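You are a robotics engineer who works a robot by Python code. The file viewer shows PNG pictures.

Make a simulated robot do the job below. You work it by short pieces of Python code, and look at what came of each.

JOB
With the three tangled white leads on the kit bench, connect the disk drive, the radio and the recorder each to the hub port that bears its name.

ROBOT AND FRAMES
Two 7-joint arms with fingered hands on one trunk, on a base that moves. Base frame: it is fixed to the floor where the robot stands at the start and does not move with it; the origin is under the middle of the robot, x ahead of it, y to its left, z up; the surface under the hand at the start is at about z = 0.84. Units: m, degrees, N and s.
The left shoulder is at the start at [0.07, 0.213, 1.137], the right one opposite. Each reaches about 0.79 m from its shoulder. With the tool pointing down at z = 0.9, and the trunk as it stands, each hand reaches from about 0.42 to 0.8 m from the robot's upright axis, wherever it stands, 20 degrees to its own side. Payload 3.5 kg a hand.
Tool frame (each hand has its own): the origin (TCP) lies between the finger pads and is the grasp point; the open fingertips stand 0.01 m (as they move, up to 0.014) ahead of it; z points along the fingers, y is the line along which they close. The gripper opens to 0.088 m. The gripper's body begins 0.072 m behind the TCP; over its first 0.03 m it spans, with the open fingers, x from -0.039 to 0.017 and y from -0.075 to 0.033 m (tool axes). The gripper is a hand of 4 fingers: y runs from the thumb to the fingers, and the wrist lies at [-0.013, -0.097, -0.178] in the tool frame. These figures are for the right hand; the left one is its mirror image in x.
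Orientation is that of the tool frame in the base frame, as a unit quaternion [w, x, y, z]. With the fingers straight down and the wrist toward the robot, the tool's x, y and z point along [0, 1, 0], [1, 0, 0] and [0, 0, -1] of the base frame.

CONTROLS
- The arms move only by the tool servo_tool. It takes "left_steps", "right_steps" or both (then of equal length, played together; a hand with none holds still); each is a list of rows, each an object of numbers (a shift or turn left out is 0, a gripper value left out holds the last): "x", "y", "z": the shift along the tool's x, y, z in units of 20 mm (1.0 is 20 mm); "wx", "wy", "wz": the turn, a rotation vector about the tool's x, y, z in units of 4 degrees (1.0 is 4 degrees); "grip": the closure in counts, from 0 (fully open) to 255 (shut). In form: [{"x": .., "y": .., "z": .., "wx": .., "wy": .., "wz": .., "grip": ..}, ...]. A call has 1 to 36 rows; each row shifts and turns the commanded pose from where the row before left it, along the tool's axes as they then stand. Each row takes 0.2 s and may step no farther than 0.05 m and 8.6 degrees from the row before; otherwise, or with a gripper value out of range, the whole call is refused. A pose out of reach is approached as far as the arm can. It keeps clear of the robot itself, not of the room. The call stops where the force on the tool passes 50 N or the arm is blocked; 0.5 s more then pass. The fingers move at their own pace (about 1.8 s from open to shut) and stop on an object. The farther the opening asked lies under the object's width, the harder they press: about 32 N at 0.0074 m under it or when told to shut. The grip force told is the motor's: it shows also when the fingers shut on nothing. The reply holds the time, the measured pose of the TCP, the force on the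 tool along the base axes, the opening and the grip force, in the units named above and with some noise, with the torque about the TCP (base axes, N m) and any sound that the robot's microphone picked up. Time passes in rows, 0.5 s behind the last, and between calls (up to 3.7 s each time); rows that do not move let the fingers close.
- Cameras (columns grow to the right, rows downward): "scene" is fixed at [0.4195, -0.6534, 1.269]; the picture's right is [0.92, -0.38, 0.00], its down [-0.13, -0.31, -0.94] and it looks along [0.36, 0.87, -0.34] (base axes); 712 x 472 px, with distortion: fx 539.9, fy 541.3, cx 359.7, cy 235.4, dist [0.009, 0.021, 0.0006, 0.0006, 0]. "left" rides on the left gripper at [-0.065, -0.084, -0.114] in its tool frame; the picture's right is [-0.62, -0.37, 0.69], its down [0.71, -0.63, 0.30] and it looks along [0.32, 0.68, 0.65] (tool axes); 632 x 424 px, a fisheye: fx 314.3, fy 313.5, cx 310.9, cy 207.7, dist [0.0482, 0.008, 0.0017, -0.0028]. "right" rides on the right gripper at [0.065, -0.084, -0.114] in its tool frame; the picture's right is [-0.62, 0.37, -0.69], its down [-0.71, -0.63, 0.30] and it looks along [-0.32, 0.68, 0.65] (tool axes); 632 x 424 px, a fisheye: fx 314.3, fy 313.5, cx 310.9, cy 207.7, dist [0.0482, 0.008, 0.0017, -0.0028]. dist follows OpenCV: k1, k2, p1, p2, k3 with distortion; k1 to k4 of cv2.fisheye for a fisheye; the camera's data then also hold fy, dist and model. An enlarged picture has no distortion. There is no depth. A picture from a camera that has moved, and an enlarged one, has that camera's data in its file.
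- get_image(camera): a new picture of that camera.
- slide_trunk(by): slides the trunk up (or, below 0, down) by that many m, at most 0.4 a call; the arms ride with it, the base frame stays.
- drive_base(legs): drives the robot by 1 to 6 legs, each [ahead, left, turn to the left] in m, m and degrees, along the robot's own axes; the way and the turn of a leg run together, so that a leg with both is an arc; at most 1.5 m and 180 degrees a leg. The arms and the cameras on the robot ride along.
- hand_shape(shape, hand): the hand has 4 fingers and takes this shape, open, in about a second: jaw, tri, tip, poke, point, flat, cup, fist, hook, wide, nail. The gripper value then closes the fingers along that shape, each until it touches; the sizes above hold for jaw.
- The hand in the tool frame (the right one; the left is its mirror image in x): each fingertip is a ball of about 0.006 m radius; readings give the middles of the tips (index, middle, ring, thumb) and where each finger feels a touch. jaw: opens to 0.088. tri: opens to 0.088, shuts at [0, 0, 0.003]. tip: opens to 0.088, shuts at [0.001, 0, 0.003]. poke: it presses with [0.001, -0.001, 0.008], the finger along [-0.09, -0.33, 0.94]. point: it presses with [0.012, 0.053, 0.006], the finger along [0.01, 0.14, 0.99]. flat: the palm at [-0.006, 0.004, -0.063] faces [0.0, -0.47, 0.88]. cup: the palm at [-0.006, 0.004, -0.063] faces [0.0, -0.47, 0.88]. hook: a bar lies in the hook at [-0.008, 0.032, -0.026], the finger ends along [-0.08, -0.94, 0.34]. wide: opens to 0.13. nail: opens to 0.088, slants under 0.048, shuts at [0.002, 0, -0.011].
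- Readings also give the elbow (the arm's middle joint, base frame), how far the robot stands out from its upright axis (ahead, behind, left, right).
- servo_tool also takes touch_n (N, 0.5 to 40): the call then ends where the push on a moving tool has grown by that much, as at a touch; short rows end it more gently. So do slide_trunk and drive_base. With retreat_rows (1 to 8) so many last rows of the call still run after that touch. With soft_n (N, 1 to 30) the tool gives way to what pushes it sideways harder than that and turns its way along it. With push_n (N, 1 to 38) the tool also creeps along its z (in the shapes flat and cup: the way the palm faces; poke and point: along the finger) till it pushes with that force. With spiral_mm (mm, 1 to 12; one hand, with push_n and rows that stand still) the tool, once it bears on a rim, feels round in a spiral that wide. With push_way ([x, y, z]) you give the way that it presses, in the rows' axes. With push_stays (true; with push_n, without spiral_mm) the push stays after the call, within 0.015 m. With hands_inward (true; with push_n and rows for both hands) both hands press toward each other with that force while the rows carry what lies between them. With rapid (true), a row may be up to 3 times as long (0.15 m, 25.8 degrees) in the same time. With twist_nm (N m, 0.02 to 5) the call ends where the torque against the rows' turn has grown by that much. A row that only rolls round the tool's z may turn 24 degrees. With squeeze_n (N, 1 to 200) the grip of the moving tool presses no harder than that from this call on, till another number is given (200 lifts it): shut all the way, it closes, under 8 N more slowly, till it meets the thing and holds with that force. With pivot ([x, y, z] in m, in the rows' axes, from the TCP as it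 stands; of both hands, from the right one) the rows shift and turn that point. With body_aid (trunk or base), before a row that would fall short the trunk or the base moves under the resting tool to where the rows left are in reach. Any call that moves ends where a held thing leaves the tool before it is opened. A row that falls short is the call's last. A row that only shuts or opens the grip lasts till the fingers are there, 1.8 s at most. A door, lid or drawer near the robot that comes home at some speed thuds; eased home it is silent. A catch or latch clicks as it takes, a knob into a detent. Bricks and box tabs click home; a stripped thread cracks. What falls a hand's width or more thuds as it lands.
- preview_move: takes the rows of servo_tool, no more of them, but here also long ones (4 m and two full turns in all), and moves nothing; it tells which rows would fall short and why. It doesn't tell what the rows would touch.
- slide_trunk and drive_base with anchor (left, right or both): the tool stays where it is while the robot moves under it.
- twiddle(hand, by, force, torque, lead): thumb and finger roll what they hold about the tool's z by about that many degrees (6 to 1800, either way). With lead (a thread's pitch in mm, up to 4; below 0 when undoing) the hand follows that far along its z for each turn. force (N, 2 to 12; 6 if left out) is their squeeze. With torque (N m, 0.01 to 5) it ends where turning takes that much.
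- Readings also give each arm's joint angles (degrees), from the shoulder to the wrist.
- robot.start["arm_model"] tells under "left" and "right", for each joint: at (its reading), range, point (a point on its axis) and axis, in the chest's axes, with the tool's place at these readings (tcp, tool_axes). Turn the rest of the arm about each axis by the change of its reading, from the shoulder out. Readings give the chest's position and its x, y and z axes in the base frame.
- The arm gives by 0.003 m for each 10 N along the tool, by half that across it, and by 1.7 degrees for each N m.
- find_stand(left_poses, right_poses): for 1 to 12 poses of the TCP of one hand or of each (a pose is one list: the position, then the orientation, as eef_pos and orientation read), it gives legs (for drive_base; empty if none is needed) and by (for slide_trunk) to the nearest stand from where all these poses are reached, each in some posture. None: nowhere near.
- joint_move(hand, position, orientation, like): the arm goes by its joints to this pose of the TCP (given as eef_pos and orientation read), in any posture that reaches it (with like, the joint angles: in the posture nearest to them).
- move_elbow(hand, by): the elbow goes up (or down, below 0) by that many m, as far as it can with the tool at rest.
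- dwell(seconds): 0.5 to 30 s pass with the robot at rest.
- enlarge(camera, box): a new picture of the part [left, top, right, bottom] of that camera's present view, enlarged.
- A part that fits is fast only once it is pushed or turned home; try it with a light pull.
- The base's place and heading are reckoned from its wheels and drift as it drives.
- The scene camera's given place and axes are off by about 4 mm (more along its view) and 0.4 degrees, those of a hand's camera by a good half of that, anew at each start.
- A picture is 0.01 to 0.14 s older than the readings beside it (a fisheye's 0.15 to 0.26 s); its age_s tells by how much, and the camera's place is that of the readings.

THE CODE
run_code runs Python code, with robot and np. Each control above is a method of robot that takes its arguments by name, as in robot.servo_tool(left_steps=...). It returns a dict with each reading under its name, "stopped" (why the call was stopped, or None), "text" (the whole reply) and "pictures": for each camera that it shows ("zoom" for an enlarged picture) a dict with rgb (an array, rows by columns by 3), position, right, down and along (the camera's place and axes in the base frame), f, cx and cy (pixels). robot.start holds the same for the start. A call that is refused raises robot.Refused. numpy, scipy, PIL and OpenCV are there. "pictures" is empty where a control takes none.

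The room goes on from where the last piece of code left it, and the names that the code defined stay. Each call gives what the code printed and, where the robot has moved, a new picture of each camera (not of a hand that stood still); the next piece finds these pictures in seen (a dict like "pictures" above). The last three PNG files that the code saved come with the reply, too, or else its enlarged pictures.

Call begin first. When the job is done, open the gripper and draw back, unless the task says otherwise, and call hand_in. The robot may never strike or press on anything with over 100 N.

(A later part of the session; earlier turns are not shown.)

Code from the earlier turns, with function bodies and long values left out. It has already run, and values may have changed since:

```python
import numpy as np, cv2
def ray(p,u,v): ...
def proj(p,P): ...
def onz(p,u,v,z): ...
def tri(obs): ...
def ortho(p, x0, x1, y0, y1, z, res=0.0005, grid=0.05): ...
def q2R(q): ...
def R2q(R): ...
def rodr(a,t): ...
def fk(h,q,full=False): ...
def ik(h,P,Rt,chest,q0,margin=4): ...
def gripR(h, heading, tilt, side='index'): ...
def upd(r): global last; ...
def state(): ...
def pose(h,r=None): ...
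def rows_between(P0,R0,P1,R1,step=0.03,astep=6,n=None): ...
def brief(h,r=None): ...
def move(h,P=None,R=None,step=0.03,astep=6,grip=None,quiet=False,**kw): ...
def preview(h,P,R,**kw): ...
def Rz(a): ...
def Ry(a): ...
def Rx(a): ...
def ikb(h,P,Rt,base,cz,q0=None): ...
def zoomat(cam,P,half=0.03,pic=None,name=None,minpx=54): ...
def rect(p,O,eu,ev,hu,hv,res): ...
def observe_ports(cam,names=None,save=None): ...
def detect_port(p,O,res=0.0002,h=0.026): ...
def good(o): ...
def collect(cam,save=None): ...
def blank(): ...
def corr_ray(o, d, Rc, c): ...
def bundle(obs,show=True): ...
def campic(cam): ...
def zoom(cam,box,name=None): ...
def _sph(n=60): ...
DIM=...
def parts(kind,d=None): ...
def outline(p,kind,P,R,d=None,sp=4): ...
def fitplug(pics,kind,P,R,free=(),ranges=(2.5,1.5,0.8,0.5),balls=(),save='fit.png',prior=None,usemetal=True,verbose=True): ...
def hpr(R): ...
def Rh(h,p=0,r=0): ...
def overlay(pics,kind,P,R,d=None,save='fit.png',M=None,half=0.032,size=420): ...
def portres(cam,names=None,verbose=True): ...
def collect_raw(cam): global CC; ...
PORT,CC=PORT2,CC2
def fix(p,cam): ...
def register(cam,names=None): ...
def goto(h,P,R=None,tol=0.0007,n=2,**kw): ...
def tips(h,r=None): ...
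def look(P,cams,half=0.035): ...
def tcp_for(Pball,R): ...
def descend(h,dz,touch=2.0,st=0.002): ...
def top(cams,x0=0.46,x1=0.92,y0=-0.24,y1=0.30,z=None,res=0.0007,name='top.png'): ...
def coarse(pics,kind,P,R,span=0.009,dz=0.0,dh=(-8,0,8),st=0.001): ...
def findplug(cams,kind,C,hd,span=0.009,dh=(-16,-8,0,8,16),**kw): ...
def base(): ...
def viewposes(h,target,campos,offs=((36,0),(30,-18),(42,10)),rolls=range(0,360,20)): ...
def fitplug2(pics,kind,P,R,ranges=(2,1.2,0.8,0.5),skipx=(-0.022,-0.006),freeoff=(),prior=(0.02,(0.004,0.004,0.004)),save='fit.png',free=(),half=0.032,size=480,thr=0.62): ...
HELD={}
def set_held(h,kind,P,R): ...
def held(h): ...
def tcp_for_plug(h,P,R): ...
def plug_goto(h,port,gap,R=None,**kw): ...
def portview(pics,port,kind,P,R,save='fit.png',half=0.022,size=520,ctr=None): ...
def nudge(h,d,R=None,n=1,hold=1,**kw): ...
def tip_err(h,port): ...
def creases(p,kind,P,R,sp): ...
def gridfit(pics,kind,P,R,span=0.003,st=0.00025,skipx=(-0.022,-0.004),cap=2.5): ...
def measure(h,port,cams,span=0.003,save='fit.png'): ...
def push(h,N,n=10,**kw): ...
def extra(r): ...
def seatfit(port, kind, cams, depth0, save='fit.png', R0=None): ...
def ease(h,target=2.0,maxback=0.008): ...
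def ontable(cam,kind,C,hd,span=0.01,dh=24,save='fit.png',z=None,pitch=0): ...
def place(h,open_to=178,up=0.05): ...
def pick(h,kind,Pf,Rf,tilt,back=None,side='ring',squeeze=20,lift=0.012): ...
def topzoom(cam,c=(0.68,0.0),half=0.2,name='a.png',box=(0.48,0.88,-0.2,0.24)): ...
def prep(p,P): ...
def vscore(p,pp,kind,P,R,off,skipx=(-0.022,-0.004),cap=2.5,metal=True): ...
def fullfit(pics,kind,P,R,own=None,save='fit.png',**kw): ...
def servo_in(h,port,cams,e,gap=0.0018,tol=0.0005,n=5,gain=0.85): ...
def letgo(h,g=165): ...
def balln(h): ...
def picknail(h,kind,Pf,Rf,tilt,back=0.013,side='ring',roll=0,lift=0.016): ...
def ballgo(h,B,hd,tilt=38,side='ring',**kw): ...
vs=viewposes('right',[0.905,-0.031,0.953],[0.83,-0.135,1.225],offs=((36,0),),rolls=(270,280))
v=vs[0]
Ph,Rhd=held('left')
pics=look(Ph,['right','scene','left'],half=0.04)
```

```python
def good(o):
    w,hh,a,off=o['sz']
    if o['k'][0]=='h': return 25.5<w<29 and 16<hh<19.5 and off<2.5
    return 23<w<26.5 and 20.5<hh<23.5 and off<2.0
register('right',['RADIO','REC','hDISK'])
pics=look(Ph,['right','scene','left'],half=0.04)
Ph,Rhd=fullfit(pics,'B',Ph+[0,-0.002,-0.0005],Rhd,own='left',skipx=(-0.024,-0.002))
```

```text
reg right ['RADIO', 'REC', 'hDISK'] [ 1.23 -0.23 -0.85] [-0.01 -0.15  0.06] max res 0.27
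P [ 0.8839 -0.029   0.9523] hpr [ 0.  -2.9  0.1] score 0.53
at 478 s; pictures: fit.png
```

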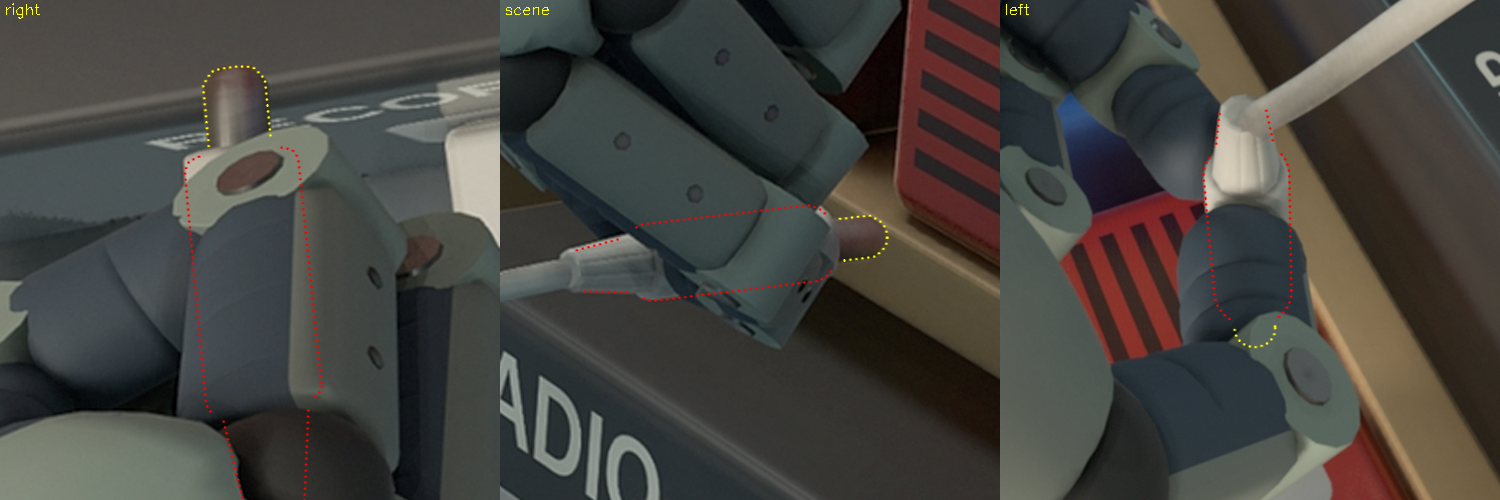

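```python
set_held('left','B',Ph,Rhd)
plug_goto('left','RADIO',0.0045,step=0.005,n=0); upd(robot.dwell(seconds=0.8))
e=measure('left','RADIO',['right','scene'],span=0.003)
```

```text
left pos [0.9042, -0.0326, 0.9522] F [0.4, 0.0, -0.3] open 0.003 gf 3.6 q [106.6, 1.3, 32.9, 52.1, -8.0, -15.3, -104.4] stop None
  err mm [ 0.7 -1.1  2.3] deg 0.32
  tip err mm [-4.32  0.28  0.19] hpr [ 0.  -0.3  0.1] score 0.3
at 481 s; pictures: scene, left, fit.png
```

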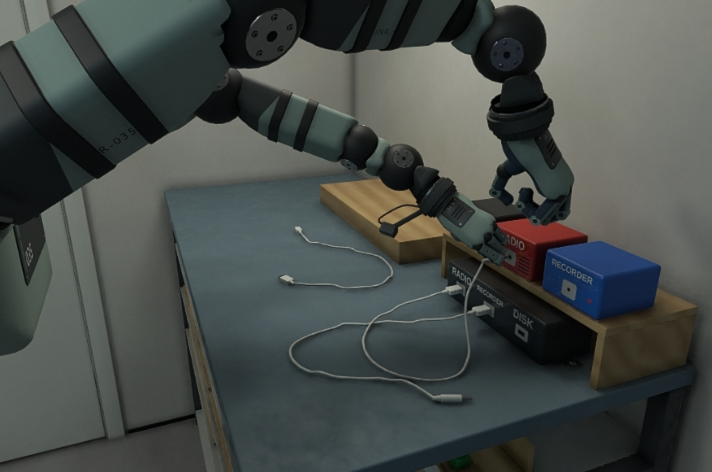

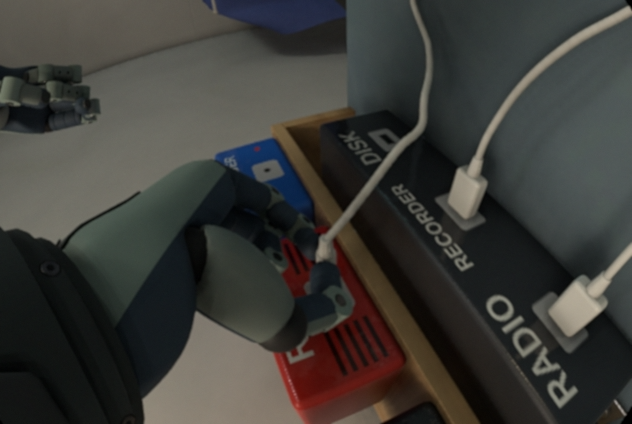

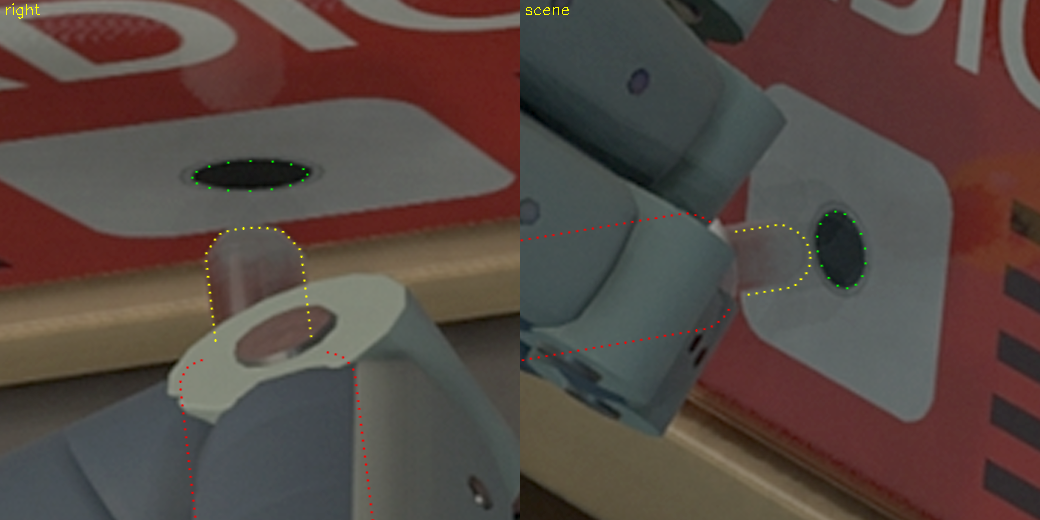

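```python
e=servo_in('left','RADIO',['right','scene'],e,gap=0.0015)
r=nudge('left',[0.006,0,0],n=6,touch_n=2.5); upd(robot.dwell(seconds=0.6)); brief('left'); print(tip_err('left','RADIO'),last.get('left_touch'))
pics=look(PORT['RADIO']-[0.012,0,0],['right','scene'],half=0.04)
portview(pics,'RADIO','B',None,None,save='a.png',half=0.03)
```

```text
moved mm [ 2.6  1.  -1.9] asked [ 1.7 -0.2 -0.2] F [0.8, 1.1, -0.7] chest z 1.135 
  tip err mm [-3.32  0.28 -0.51] hpr [ 0.  -0.3  0.1] score 0.32
  moved mm [ 0.5 -0.9 -0.3] asked [ 1.1 -0.2  0.4] F [0.4, -0.7, 0.2] chest z 1.1349 
  tip err mm [-2.42  0.23 -0.56] hpr [ 0.  -0.3  0.1] score 0.33
  moved mm [-0.4  0.   1.5] asked [ 0.6 -0.2  0.5] F [-0.2, 0.3, -0.2] chest z 1.1349 
  tip err mm [-1.07  0.23  0.29] hpr [ 0.  -0.3  0.1] score 0.35
  moved mm [ 5.7 -1.4 -0.3] asked [6. 0. 0.] F [-0.1, 0.3, -0.2] chest z 1.1349 stopped in row 7 (left hand): the force on the tool changed by as much as was asked; the commanded pose now lies on the row's line, as far along as the tool got
left pos [0.9121, -0.0342, 0.9516] F [-0.5, 0.0, 0.6] open 0.0023 gf 4.9 q [105.0, 0.1, 32.9, 47.8, -8.0, -17.6, -104.0] stop None
[ 0.0044 -0.0015  0.0002] [[-0.0041, 0.0027, -0.0066], None, None, [-0.0043, -0.006, -0.0061]]
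at 487 s; pictures: scene, left, fit.png, a.png
```

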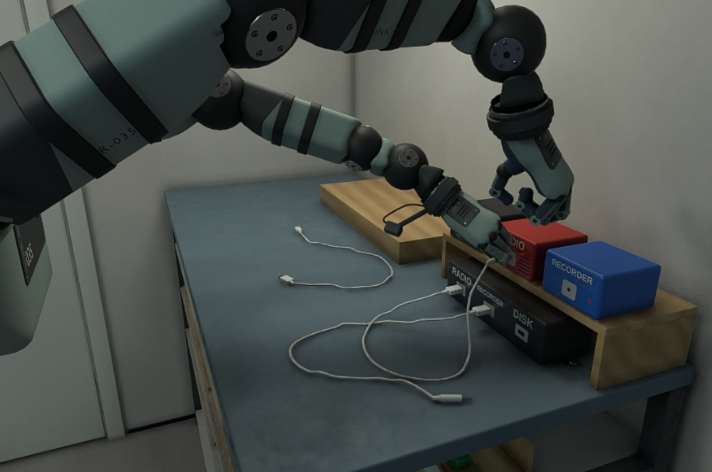

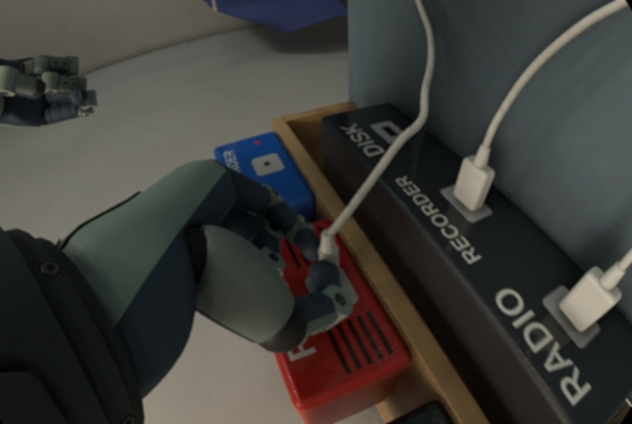

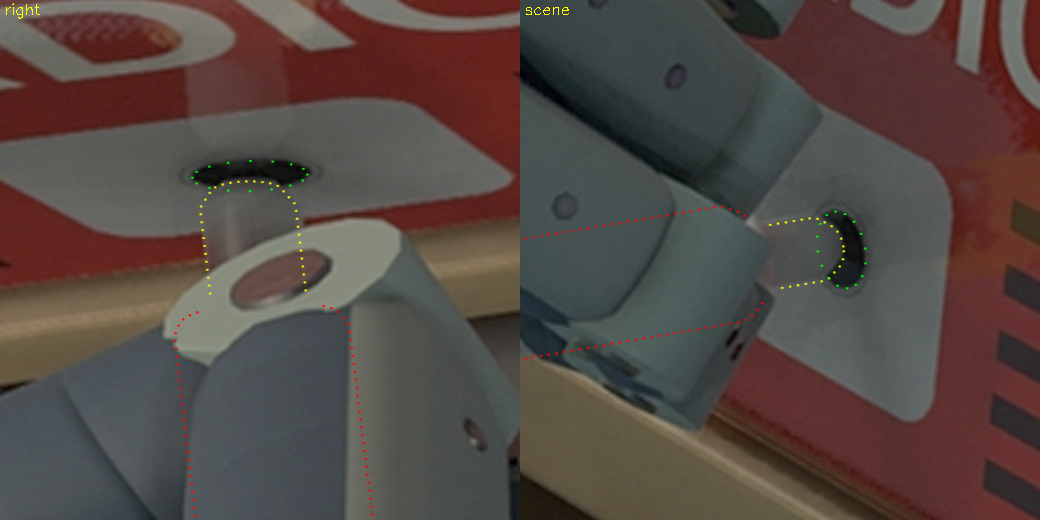

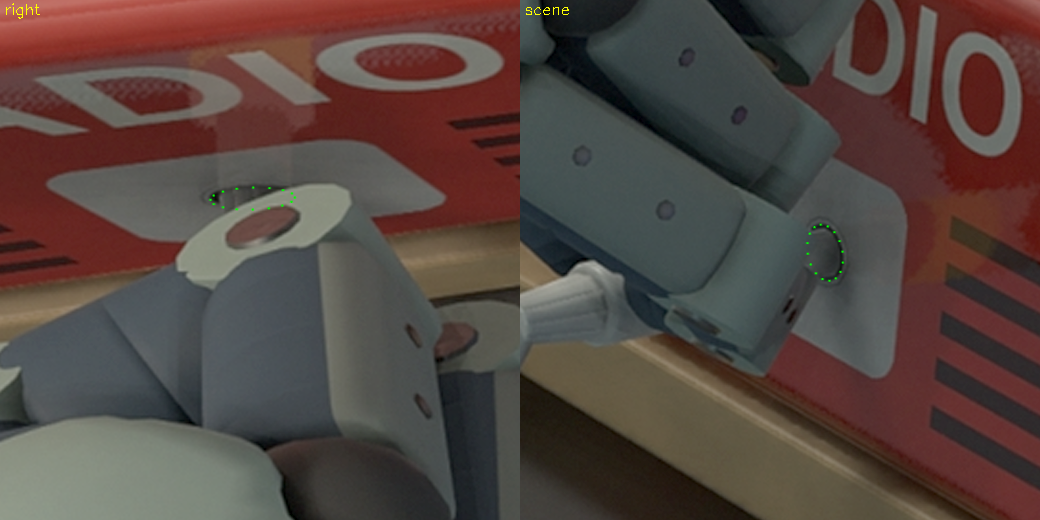

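```python
upd(robot.servo_tool(left_steps=[{'grip':255},{},{}],squeeze_n=20)); brief('left')
r=push('left',6,n=6); print(last.get('left_touch'),tip_err('left','RADIO'))
pl=look(PORT['RADIO']-[0.02,0,0],['left','scene','right'],half=0.045)
portview(pl,'RADIO','B',PORT['RADIO']+[0.0005,0,0],np.eye(3),save='a.png',half=0.03,ctr=PORT['RADIO']-[0.018,0,0],size=480)
```

```text
left pos [0.912, -0.0342, 0.9514] F [-0.3, 0.0, 0.3] open 0.0023 gf 8.7 q [104.9, 0.1, 32.9, 47.8, -8.0, -17.6, -104.0] stop None
  moved mm [ 1.6 -1.5 -0.1]
left pos [0.9136, -0.0357, 0.9513] F [-5.8, -0.1, 0.0] open 0.0011 gf 20.2 q [103.9, -0.5, 33.0, 45.4, -8.1, -19.1, -103.8] stop None
[[-0.0054, 0.0034, -0.0033], None, None, [-0.0052, -0.0053, -0.0049]] [ 0.0059 -0.003  -0.0001]
at 489 s; pictures: scene, a.png
```

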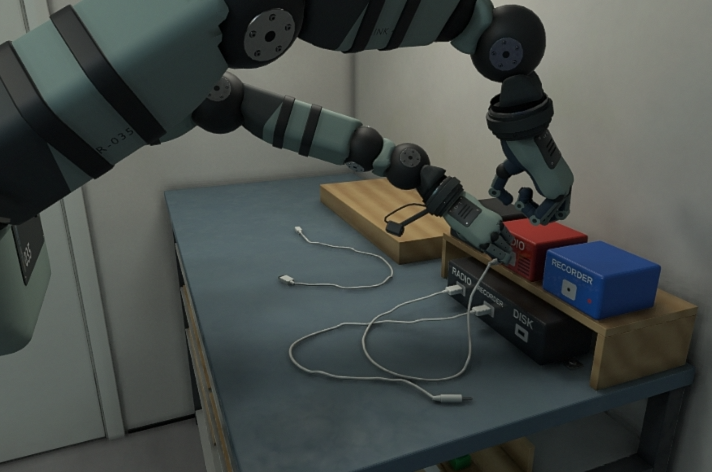

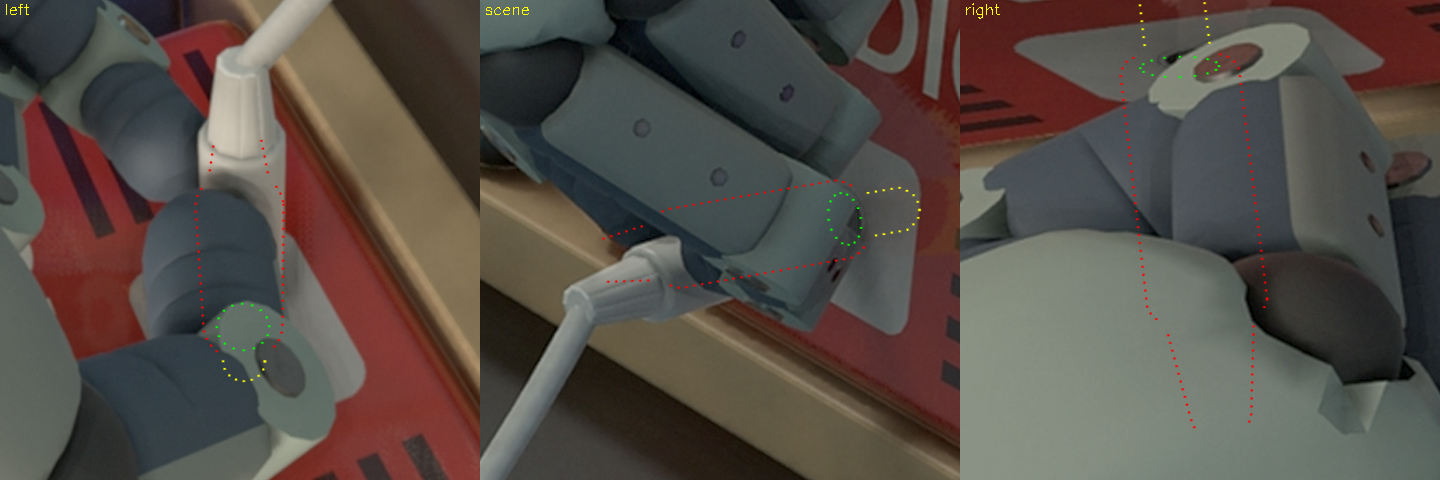

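```python
register('left',['REC','hDISK','DISK'])
def tiltfit(port,kind,cams,save='fit.png',rng=14):
    O=PORT[port]; pics=look(O-[0.025,0,0],cams,half=0.045); best=[]; Lm=DIM[kind]['Lm']/1000
    ims=[cv2.GaussianBlur((p['rgb'][...,0]/255.).astype(np.float32)**0.7*255,(0,0),1.2) for p in pics]
    gaps=np.arange(-0.002,Lm+0.001,0.0002); ps=parts(kind)
    def sc1(hd,pt):
        R=Rh(hd,pt); P=O-R[:,0]*0.004; tot=np.zeros(len(gaps))
        for p,im in zip(pics,ims):
            sc=p['f']/np.linalg.norm(P-p['position'])/1000
            ol=[o for o in outline(p,kind,P,R,sp=0.6*sc)[0] if o[0]<2]
            q=np.array([o[4] for o in ol]); n=np.array([o[5] for o in ol])
            off=proj(p,O[None]-gaps[:,None]*R[:,0][None]-R[:,0]*0.028)-proj(p,P-R[:,0]*0.028)
            def smp(q):
                xy=(q[None]+off[:,None]).astype(np.float32); return cv2.remap(im,xy[...,0],xy[...,1],cv2.INTER_LINEAR,borderMode=cv2.BORDER_REPLICATE)
            tot+=np.tanh((smp(q-n*0.5*sc)-smp(q+n*0.5*sc))/20).mean(1)
        j=int(np.argmax(tot)); return (tot[j],gaps[j],hd,pt)
    b=max(sc1(hd,pt) for pt in np.arange(-rng,rng+.1,2) for hd in np.arange(-rng,rng+.1,2))
    s,g,hd,pt=max(sc1(b[2]+a,b[3]+c) for a in (-1,-.5,0,.5,1) for c in (-1,-.5,0,.5,1)); R=Rh(hd,pt); P=O-R[:,0]*g
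    print(port,'gap mm',round(g*1000,1),'heading',hd,'pitch',pt,'score',round(float(s)/len(pics),2))
    portview(pics,port,kind,P,R,save=save,half=0.032,ctr=O-[0.022,0,0],size=480); return P,R
Ps,Rs=tiltfit('RADIO','B',['left','scene']); print(tips('left')[[0,3]])
```

```text
reg left ['REC'] [-0.06 -0.54 -0.08] [ 0.07 -0.01  0.01] max res 0.01
RADIO gap mm 9.0 heading 7.5 pitch 4.5 score 0.34
[[ 0.9047 -0.0422  0.9555]
 [ 0.9026 -0.0273  0.9576]]
at 489 s; pictures: fit.png
```

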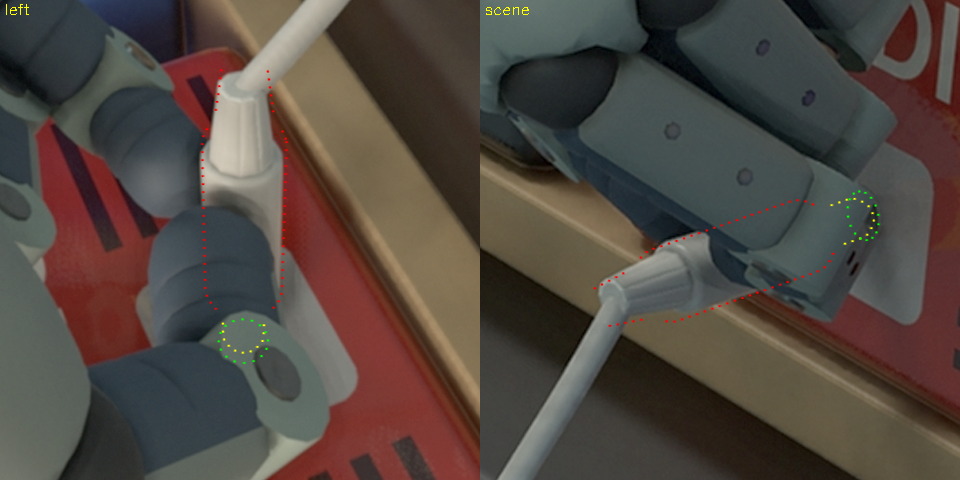

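```python
set_held('left','B',Ps,Rs)
r=nudge('left',[-0.011,0,0.001],n=8); extra(r); upd(robot.dwell(seconds=1.0)); brief('left'); print(last.get('left_touch'))
Ph,Rhd=held('left')
pics=look(Ph-[0.005,0,0],['right','scene','left'],half=0.04)
overlay(pics,'B',Ph,Rhd,half=0.035,size=500,save='a.png')
```

```text
moved mm [-10.1   2.    1.7] asked [-11.   0.   1.] F [0.1, 0.4, 0.1] chest z 1.1341 
left pos [0.9036, -0.0337, 0.9529] F [0.0, -0.8, 0.3] open 0.0009 gf 8.8 q [107.0, 1.0, 32.5, 52.4, -8.2, -15.2, -103.8] stop None
[[-0.0049, 0.0029, -0.0036], None, None, [-0.0059, -0.0062, -0.0053]]
at 492 s; pictures: scene, left, a.png
```

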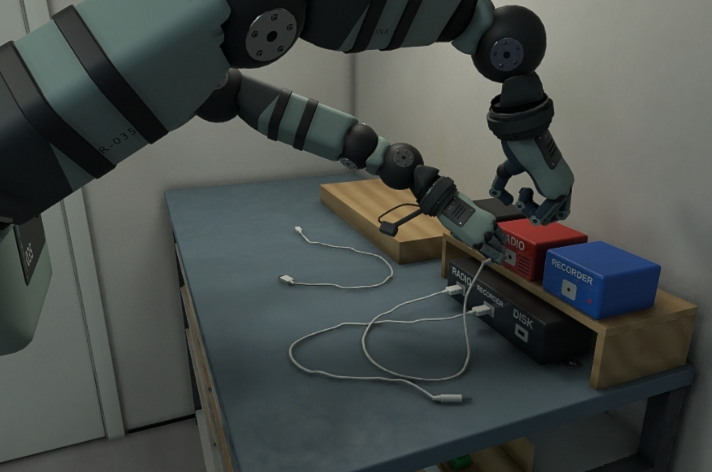

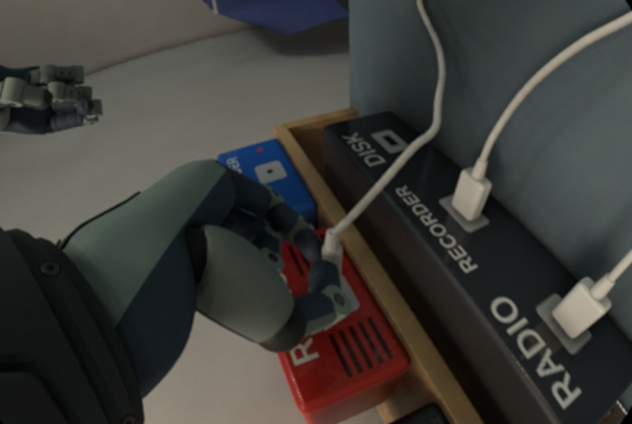

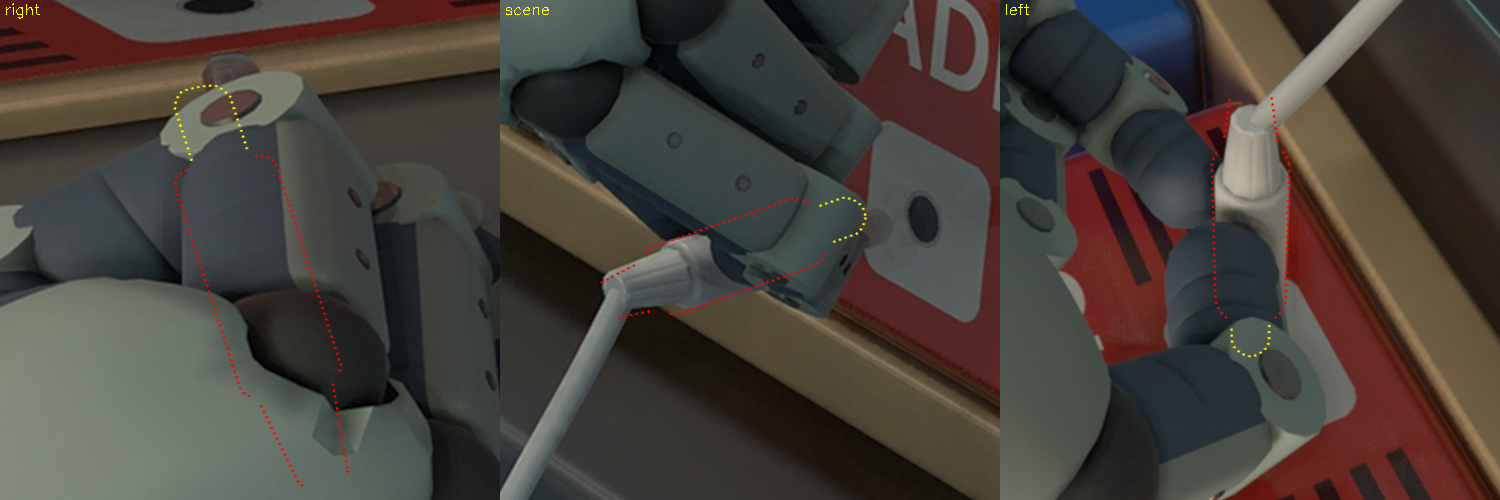

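```python
print(tri([(pics[0],*(proj(pics[0],Ph+Rhd[:,0]*0.009)[0])),(pics[1],*(proj(pics[1],Ph+Rhd[:,0]*0.009)[0]))]))
Ph2,Rh2=fullfit(pics,'B',Ph+[0.0025,-0.002,0],Rh(3,3),own='left',skipx=(-0.022,0.001))
print(tips('left')[[0,3]], Ph2+Rh2[:,0]*0.009)
```

```text
(array([ 0.9195, -0.0293,  0.9547]), [0.0, 0.0])
P [ 0.9144 -0.0311  0.9527] hpr [1.5 3.  0.1] score 0.52
[[ 0.8947 -0.0402  0.9571]
 [ 0.8946 -0.024   0.9594]] [ 0.9234 -0.0309  0.9531]
at 492 s; pictures: fit.png
```

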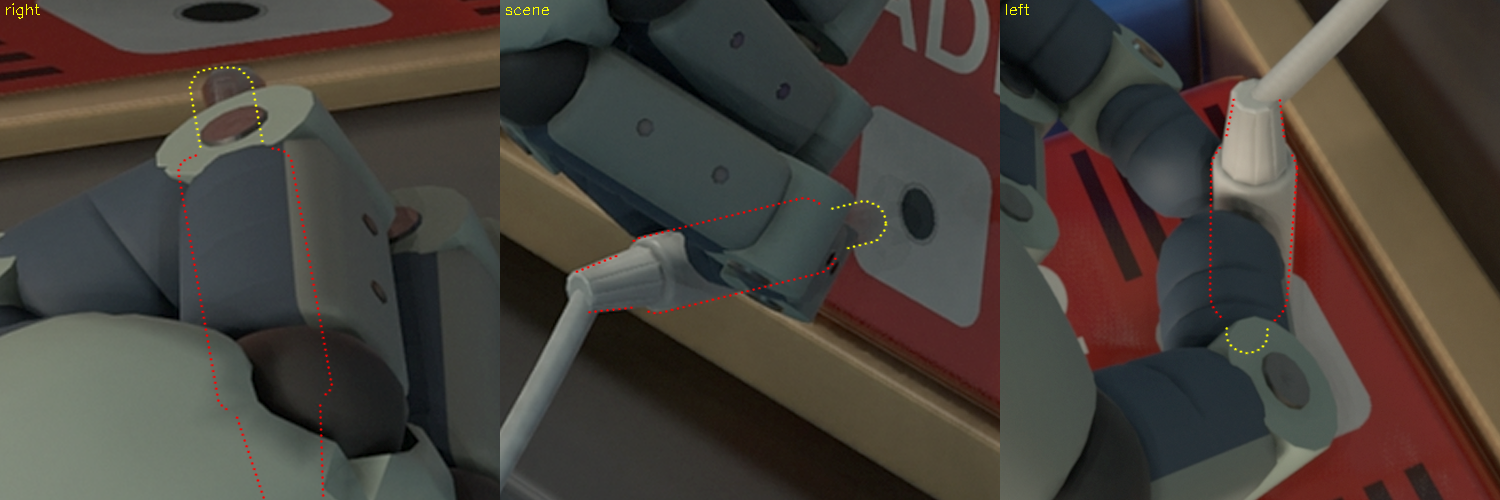

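```python
set_held('left','B',Ph2+[0,-0.0006,0],Rh2)
plug_goto('left','RADIO',0.004,step=0.005,n=0); upd(robot.dwell(seconds=0.8))
def measure(h,port,cams,span=0.003,save='fit.png',**kw):
    k=HELD[h][0]; P,R=held(h)
    pics=look(P-[0.003,0,0],cams,half=0.04)
    P,s=gridfit(pics,k,P,R,span=span,**kw); P,s=gridfit(pics,k,P,R,span=0.0004,st=0.0001,**kw); set_held(h,k,P,R)
    if save: portview(pics,port,k,P,R,save=save)
    e=tip_err(h,port); print('  tip err mm',np.round(e*1000,2),'hpr',np.round(hpr(R),1),'score',round(s,2)); return e
e=measure('left','RADIO',['right','scene'],span=0.0025,skipx=(-0.024,0.001))
```

```text
left pos [0.9066, -0.0341, 0.9541] F [0.1, -0.3, 0.9] open 0.0009 gf 9.6 q [104.6, 0.0, 33.2, 45.3, -8.5, -23.2, -102.7] stop None
  err mm [ 0.9 -1.   0.2] deg 0.18
  tip err mm [-4.28 -2.34  0.88] hpr [-0.1  0.   0.1] score 0.4
at 494 s; pictures: scene, left, fit.png
```

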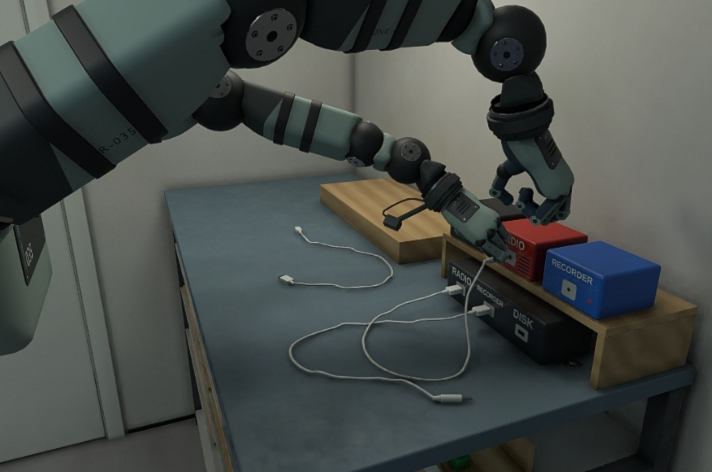

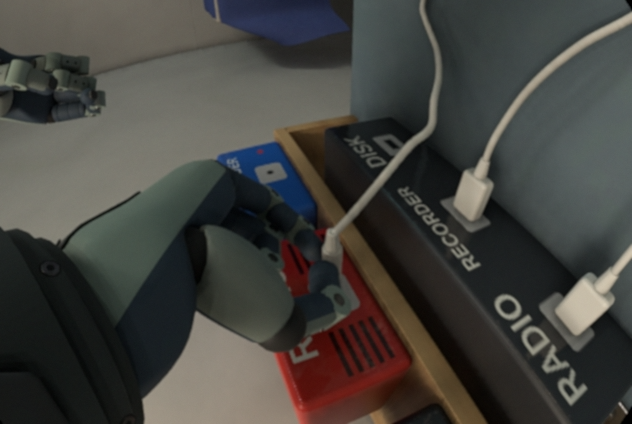

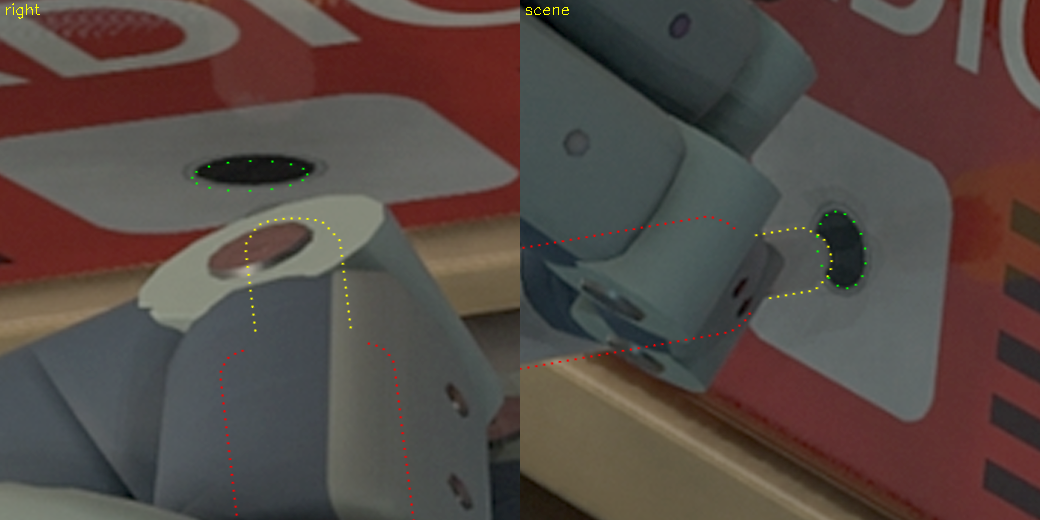

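```python
set_held('left','B',held('left')[0]+[0.0005,0.0014,-0.0007],held('left')[1])
for cp in ([0.865,-0.13,1.15],[0.865,-0.16,1.10]):
  vs=viewposes('right',[0.925,-0.031,0.953],cp,offs=((36,0),(44,0),(40,-15),(40,15)),rolls=range(0,360,20))
  for i,v in enumerate(vs): print(cp,i,v[0],np.round(v[2]),v[3:6],v[6])
```

```text
[0.865, -0.13, 1.15] 0 [ 0.8333 -0.1181  0.9979] [113.   2.  45.  39.  59. -46.  38.] (36, 0, 300) [ 0.7941 -0.1743  1.1887]
[0.865, -0.13, 1.15] 1 [ 0.8182 -0.0924  1.0062] [112.  -3.  43.  34.  65. -55.  54.] (36, 0, 320) [ 0.7899 -0.156   1.1966]
[0.865, -0.13, 1.15] 2 [ 0.8128 -0.0646  1.0185] [113.  -8.  36.  29.  61. -70.  78.] (36, 0, 340) [ 0.7925 -0.1383  1.2063]
[0.865, -0.13, 1.15] 3 [ 0.8256 -0.1401  0.9996] [114.  -3.  30.  36.  57. -57.  37.] (44, 0, 280) [ 0.7985 -0.1721  1.1979]
[0.865, -0.13, 1.15] 4 [ 0.8045 -0.1114  1.0076] [115.  -7.  26.  34.  58. -70.  55.] (44, 0, 300) [ 0.796  -0.1562  1.2051]
[0.865, -0.13, 1.15] 5 [ 0.8908 -0.158   0.9989] [114.   7.  43.  47.  46. -23.  28.] (40, 15, 280) [ 0.7935 -0.1825  1.1751]
[0.865, -0.13, 1.15] 6 [ 0.8606 -0.1471  0.9952] [114.   3.  45.  45.  59. -29.  42.] (40, 15, 300) [ 0.7851 -0.1621  1.1827]
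[0.865, -0.13, 1.15] 7 [ 0.8348 -0.1276  0.9972] [113.  -6.  39.  34.  69. -45.  54.] (40, 15, 320) [ 0.7843 -0.1412  1.193 ]
[0.865, -0.13, 1.15] 8 [ 0.8167 -0.1018  1.0046] [113. -14.  20.  30.  58. -72.  81.] (40, 15, 340) [ 0.7912 -0.1223  1.2046]
[0.865, -0.16, 1.1] 0 [ 0.819  -0.0502  0.9995] [105.  -0.  61.  25.  68. -59.  77.] (36, 0, 0) [ 0.7951 -0.1738  1.1584]
[0.865, -0.16, 1.1] 1 [ 0.8473 -0.1189  0.9508] [105.  16.  57.  49.  45. -35.  36.] (36, 0, 300) [ 0.7963 -0.2181  1.1201]
[0.865, -0.16, 1.1] 2 [ 0.8285 -0.0972  0.9622] [105.  15.  63.  49.  55. -37.  51.] (36, 0, 320) [ 0.7893 -0.2024  1.1309]
[0.865, -0.16, 1.1] 3 [ 0.8187 -0.0733  0.9791] [104.  10.  68.  41.  65. -42.  63.] (36, 0, 340) [ 0.7888 -0.187   1.1442]
[0.865, -0.16, 1.1] 4 [ 0.8489 -0.1461  0.9457] [107.  12.  49.  45.  47. -38.  28.] (44, 0, 280) [ 0.8014 -0.2205  1.1282]
[0.865, -0.16, 1.1] 5 [ 0.822  -0.1231  0.9549] [107.  10.  53.  44.  57. -44.  41.] (44, 0, 300) [ 0.7951 -0.2069  1.1375]
[0.865, -0.16, 1.1] 6 [ 0.8044 -0.0958  0.9716] [107.   5.  54.  36.  66. -55.  52.] (44, 0, 320) [ 0.7945 -0.1936  1.1489]
[0.865, -0.16, 1.1] 7 [ 0.7982 -0.0675  0.9939] [107.  -0.  47.  30.  63. -71.  73.] (44, 0, 340) [ 0.7997 -0.1821  1.1611]
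[0.865, -0.16, 1.1] 8 [ 0.8141 -0.0235  1.0448] [104.   2.  66.  23.  62. -72.  89.] (40, -15, 0) [ 0.8029 -0.1887  1.1617]
[0.865, -0.16, 1.1] 9 [ 0.801  -0.1025  0.9701] [105.   9.  50.  37.  54. -62.  36.] (40, -15, 300) [ 0.8063 -0.2228  1.1332]
[0.865, -0.16, 1.1] 10 [ 0.7929 -0.073   0.9927] [105.   8.  58.  35.  63. -64.  49.] (40, -15, 320) [ 0.8001 -0.211   1.141 ]
[0.865, -0.16, 1.1] 11 [ 0.7975 -0.0455  1.0187] [104.   5.  63.  29.  66. -68.  65.] (40, -15, 340) [ 0.7989 -0.1991  1.1509]
[0.865, -0.16, 1.1] 12 [ 0.8156 -0.0819  0.9745] [107.  -5.  41.  28.  64. -65.  83.] (40, 15, 0) [ 0.7963 -0.1582  1.1613]
[0.865, -0.16, 1.1] 13 [ 0.9093 -0.1525  0.9508] [105.  17.  50.  51.  29. -16.  25.] (40, 15, 280) [ 0.7984 -0.2235  1.1049]
[0.865, -0.16, 1.1] 14 [ 0.8785 -0.1442  0.9456] [107.  16.  52.  55.  42. -18.  41.] (40, 15, 300) [ 0.7868 -0.2062  1.1154]
[0.865, -0.16, 1.1] 15 [ 0.8505 -0.1282  0.9482] [108.  13.  56.  53.  54. -25.  56.] (40, 15, 320) [ 0.7823 -0.1882  1.1294]
[0.865, -0.16, 1.1] 16 [ 0.8287 -0.1066  0.9582] [107.   5.  59.  41.  67. -36.  64.] (40, 15, 340) [ 0.7856 -0.1715  1.1454]
at 494 s; pictures: none, as the robot has not moved
```

```python
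state(); brief('left'); print(last.get('left_touch')); print(np.round(tips('left'),4))
pics=look(PORT['RADIO']-[0.012,0,0],['left','right','scene'],half=0.04)
print([p['cam'] for p in pics])
```

```text
left pos [0.9067, -0.0342, 0.9541] F [0.1, 0.7, 0.0] open 0.0009 gf 8.7 q [104.6, 0.0, 33.2, 45.3, -8.5, -23.2, -102.7] stop None
[[-0.0047, 0.0029, -0.0035], None, None, [-0.0052, -0.0061, -0.005]]
[[ 0.8979 -0.0404  0.9588]
 [ 0.8792 -0.0313  0.9956]
 [ 0.8853 -0.0299  1.0089]
 [ 0.8983 -0.0242  0.961 ]]
['left', 'right', 'scene']
at 494 s; pictures: scene, 1042_zoom.png, 1044_zoom.png, 1046_zoom.png
```

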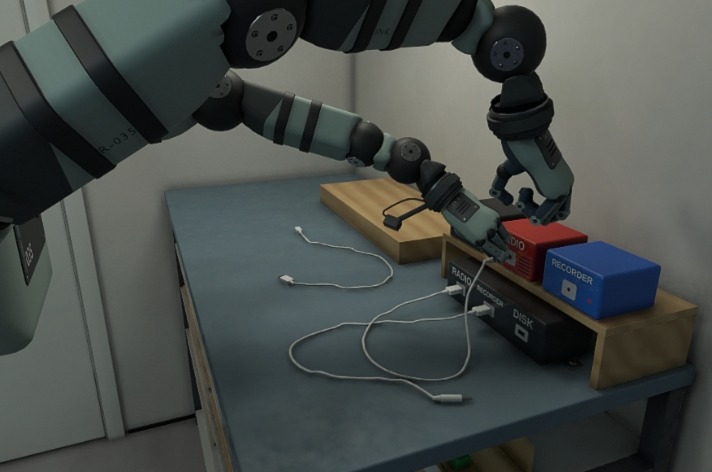

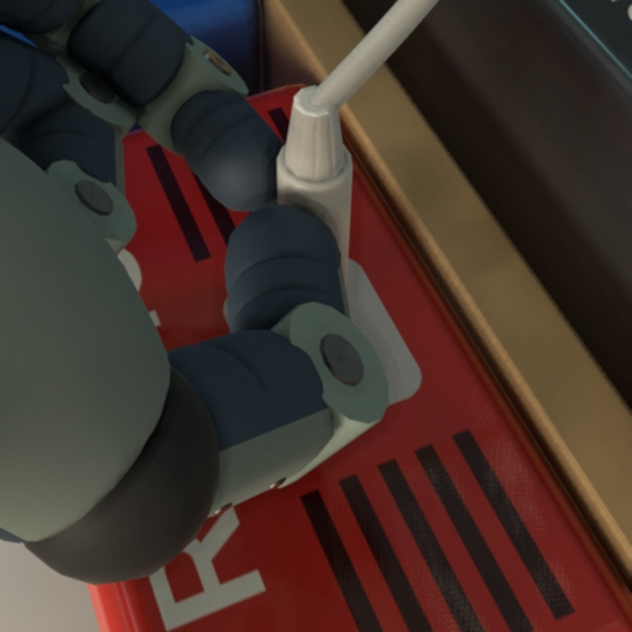

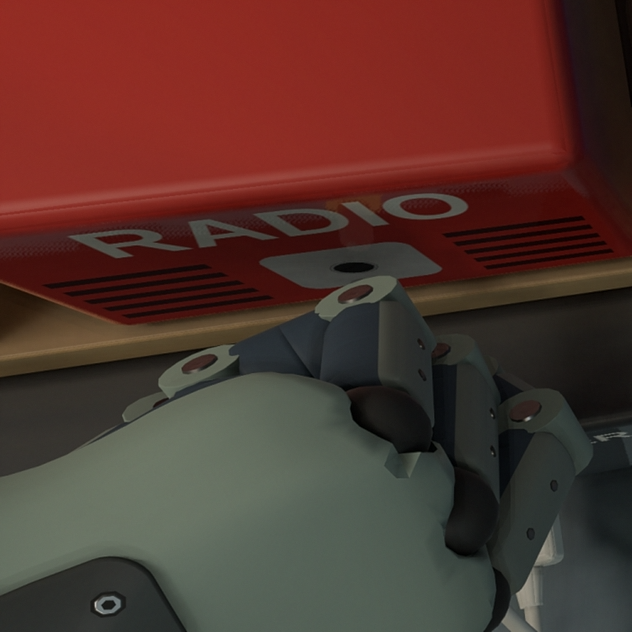

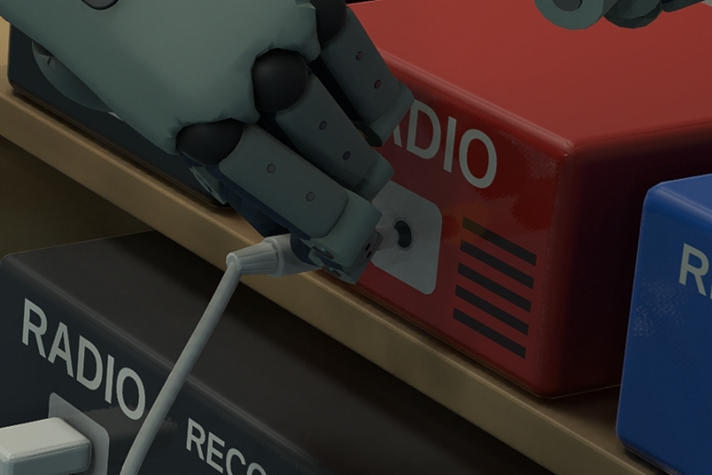

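```python
e=tip_err('left','RADIO'); print(np.round(e*1000,2), hpr(held('left')[1]))
nudge('left',[0.001,-e[1],-e[2]],hold=2); upd(robot.dwell(seconds=0.6))
print(np.round(tip_err('left','RADIO')*1000,2))
pics=look(PORT['RADIO']-[0.006,0,0],['scene'],half=0.02)
portview(pics,'RADIO','B',*held('left'),size=800,half=0.018)
```

```text
[-3.78 -0.94  0.18] [-0.1413  0.0197  0.0565]
  moved mm [ 0.5  0.8 -0.8] asked [ 1.   0.9 -0.2] F [-0.9, 0.1, -0.3] chest z 1.1341 stopped in row 3 (left hand): the held thing left the tool; the commanded pose is now the measured one
[-3.28 -0.24 -0.62]
at 496 s; pictures: scene, fit.png
```

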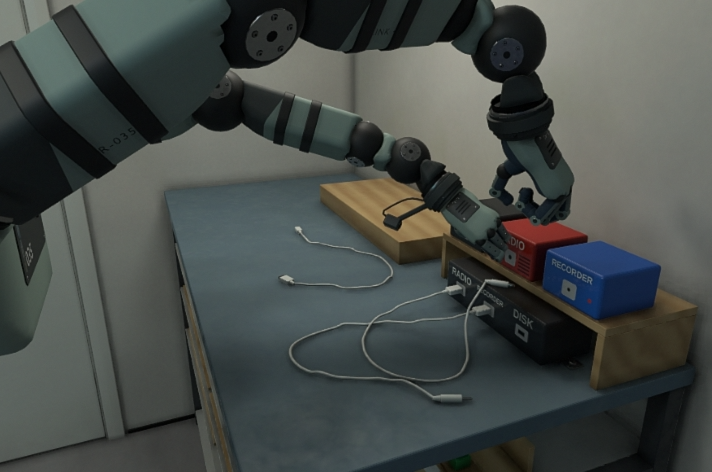

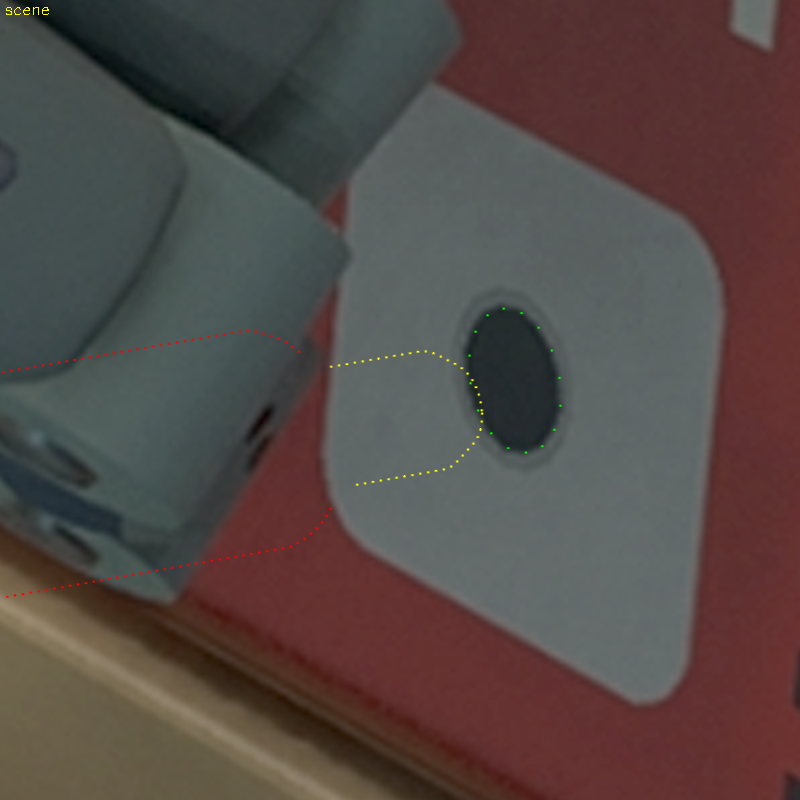

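```python
print(last['text'][:1500])
pics=look([0.90,-0.04,0.905],['left','right','scene'],half=0.05)
```

```text
t: 496.3
left_eef_pos: [0.9072, -0.0335, 0.9533]
left_orientation: [0.006, 0.932, -0.013, 0.363]
left_wrist_force: [0.2, -0.2, 0.2]
left_mean force: [0.22, -0.12, 0.11]
left_ft_torque: [0.01, 0.0, 0.04]
left_opening: 0.0
left_grasp_force: 19.8
left_shape: nail
left_fingertips: [[-0.004, 0.0009, -0.0109], [0.0078, -0.002, -0.0492], [0.0212, -0.0036, -0.0549], [-0.0006, -0.0061, -0.0117]]
left_joint angles: [104.5, 0.1, 33.1, 45.0, -8.6, -23.4, -102.8]
left_elbow: [0.5354, 0.1752, 1.186]
right_eef_pos: [0.8274, -0.1612, 1.0713]
right_orientation: [-0.268, 0.904, 0.324, 0.073]
right_wrist_force: [0.3, 0.4, 0.2]
right_mean force: [-0.09, 0.09, 0.12]
right_ft_torque: [0.01, -0.02, 0.0]
right_opening: 0.0218
right_grasp_force: 0.1
right_shape: nail
right_fingertips: [[0.0019, 0.017, -0.0102], [-0.0077, -0.0028, -0.0408], [-0.021, -0.0063, -0.0469], [0.0018, -0.0176, -0.0115]]
right_joint angles: [126.6, 6.6, 39.3, 50.9, 56.5, -43.5, 17.2]
right_elbow: [0.4946, -0.2474, 1.2952]
trunk travel left (down, up): [-0.698, 0.142]
robot x, y, heading: [0.1714, -0.0157, -0.1]
stands out: [0.742, 0.265, 0.276, 0.304]
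chest position: [0.1806, -0.02, 1.1341]
chest axes: [[1.0, 0.0, -0.0044], [0.0, 1.0, 0.0003], [0.0044, -0.0003, 1.0]]
at 496 s; pictures: 1054_zoom.png, 1056_zoom.png, 1058_zoom.png
```

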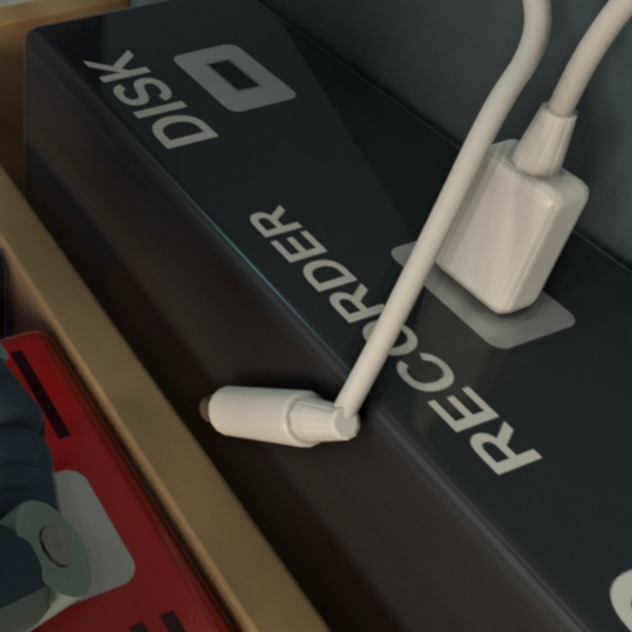

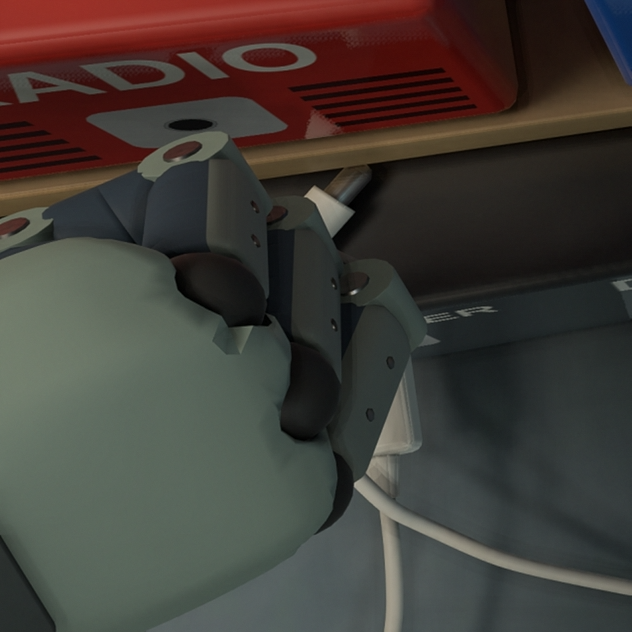

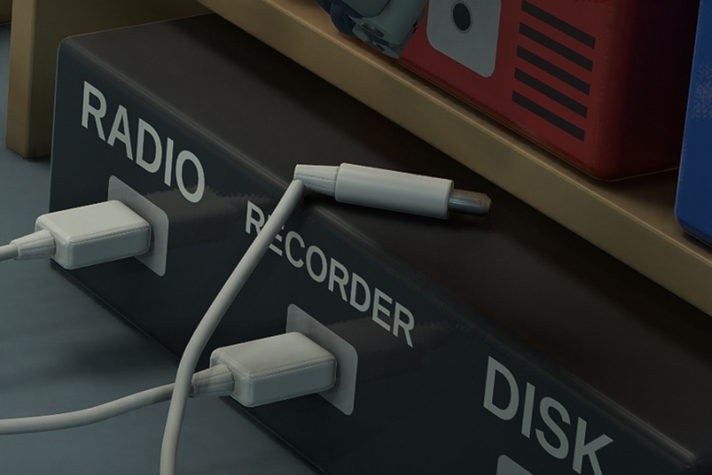

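```python
P,R=pose('left')
upd(robot.servo_tool(left_steps=[{'grip':195},{}],squeeze_n=6))
move('left',P+[-0.05,0.02,0.01],step=0.01); extra(last); upd(robot.dwell(seconds=0.6))
pics=look([0.905,-0.04,0.905],['left','right','scene'],half=0.05)
```

```text
left pos [0.8565, -0.0125, 0.9648] F [0.2, 0.1, 0.1] open 0.0206 gf 0.1 q [116.7, 7.6, 30.6, 71.2, -9.7, -11.4, -103.7] stop None
  err mm [-0.7  1.   1.5] deg 0.16
at 500 s; pictures: scene, left, 1063_zoom.png, 1065_zoom.png, 1067_zoom.png
```

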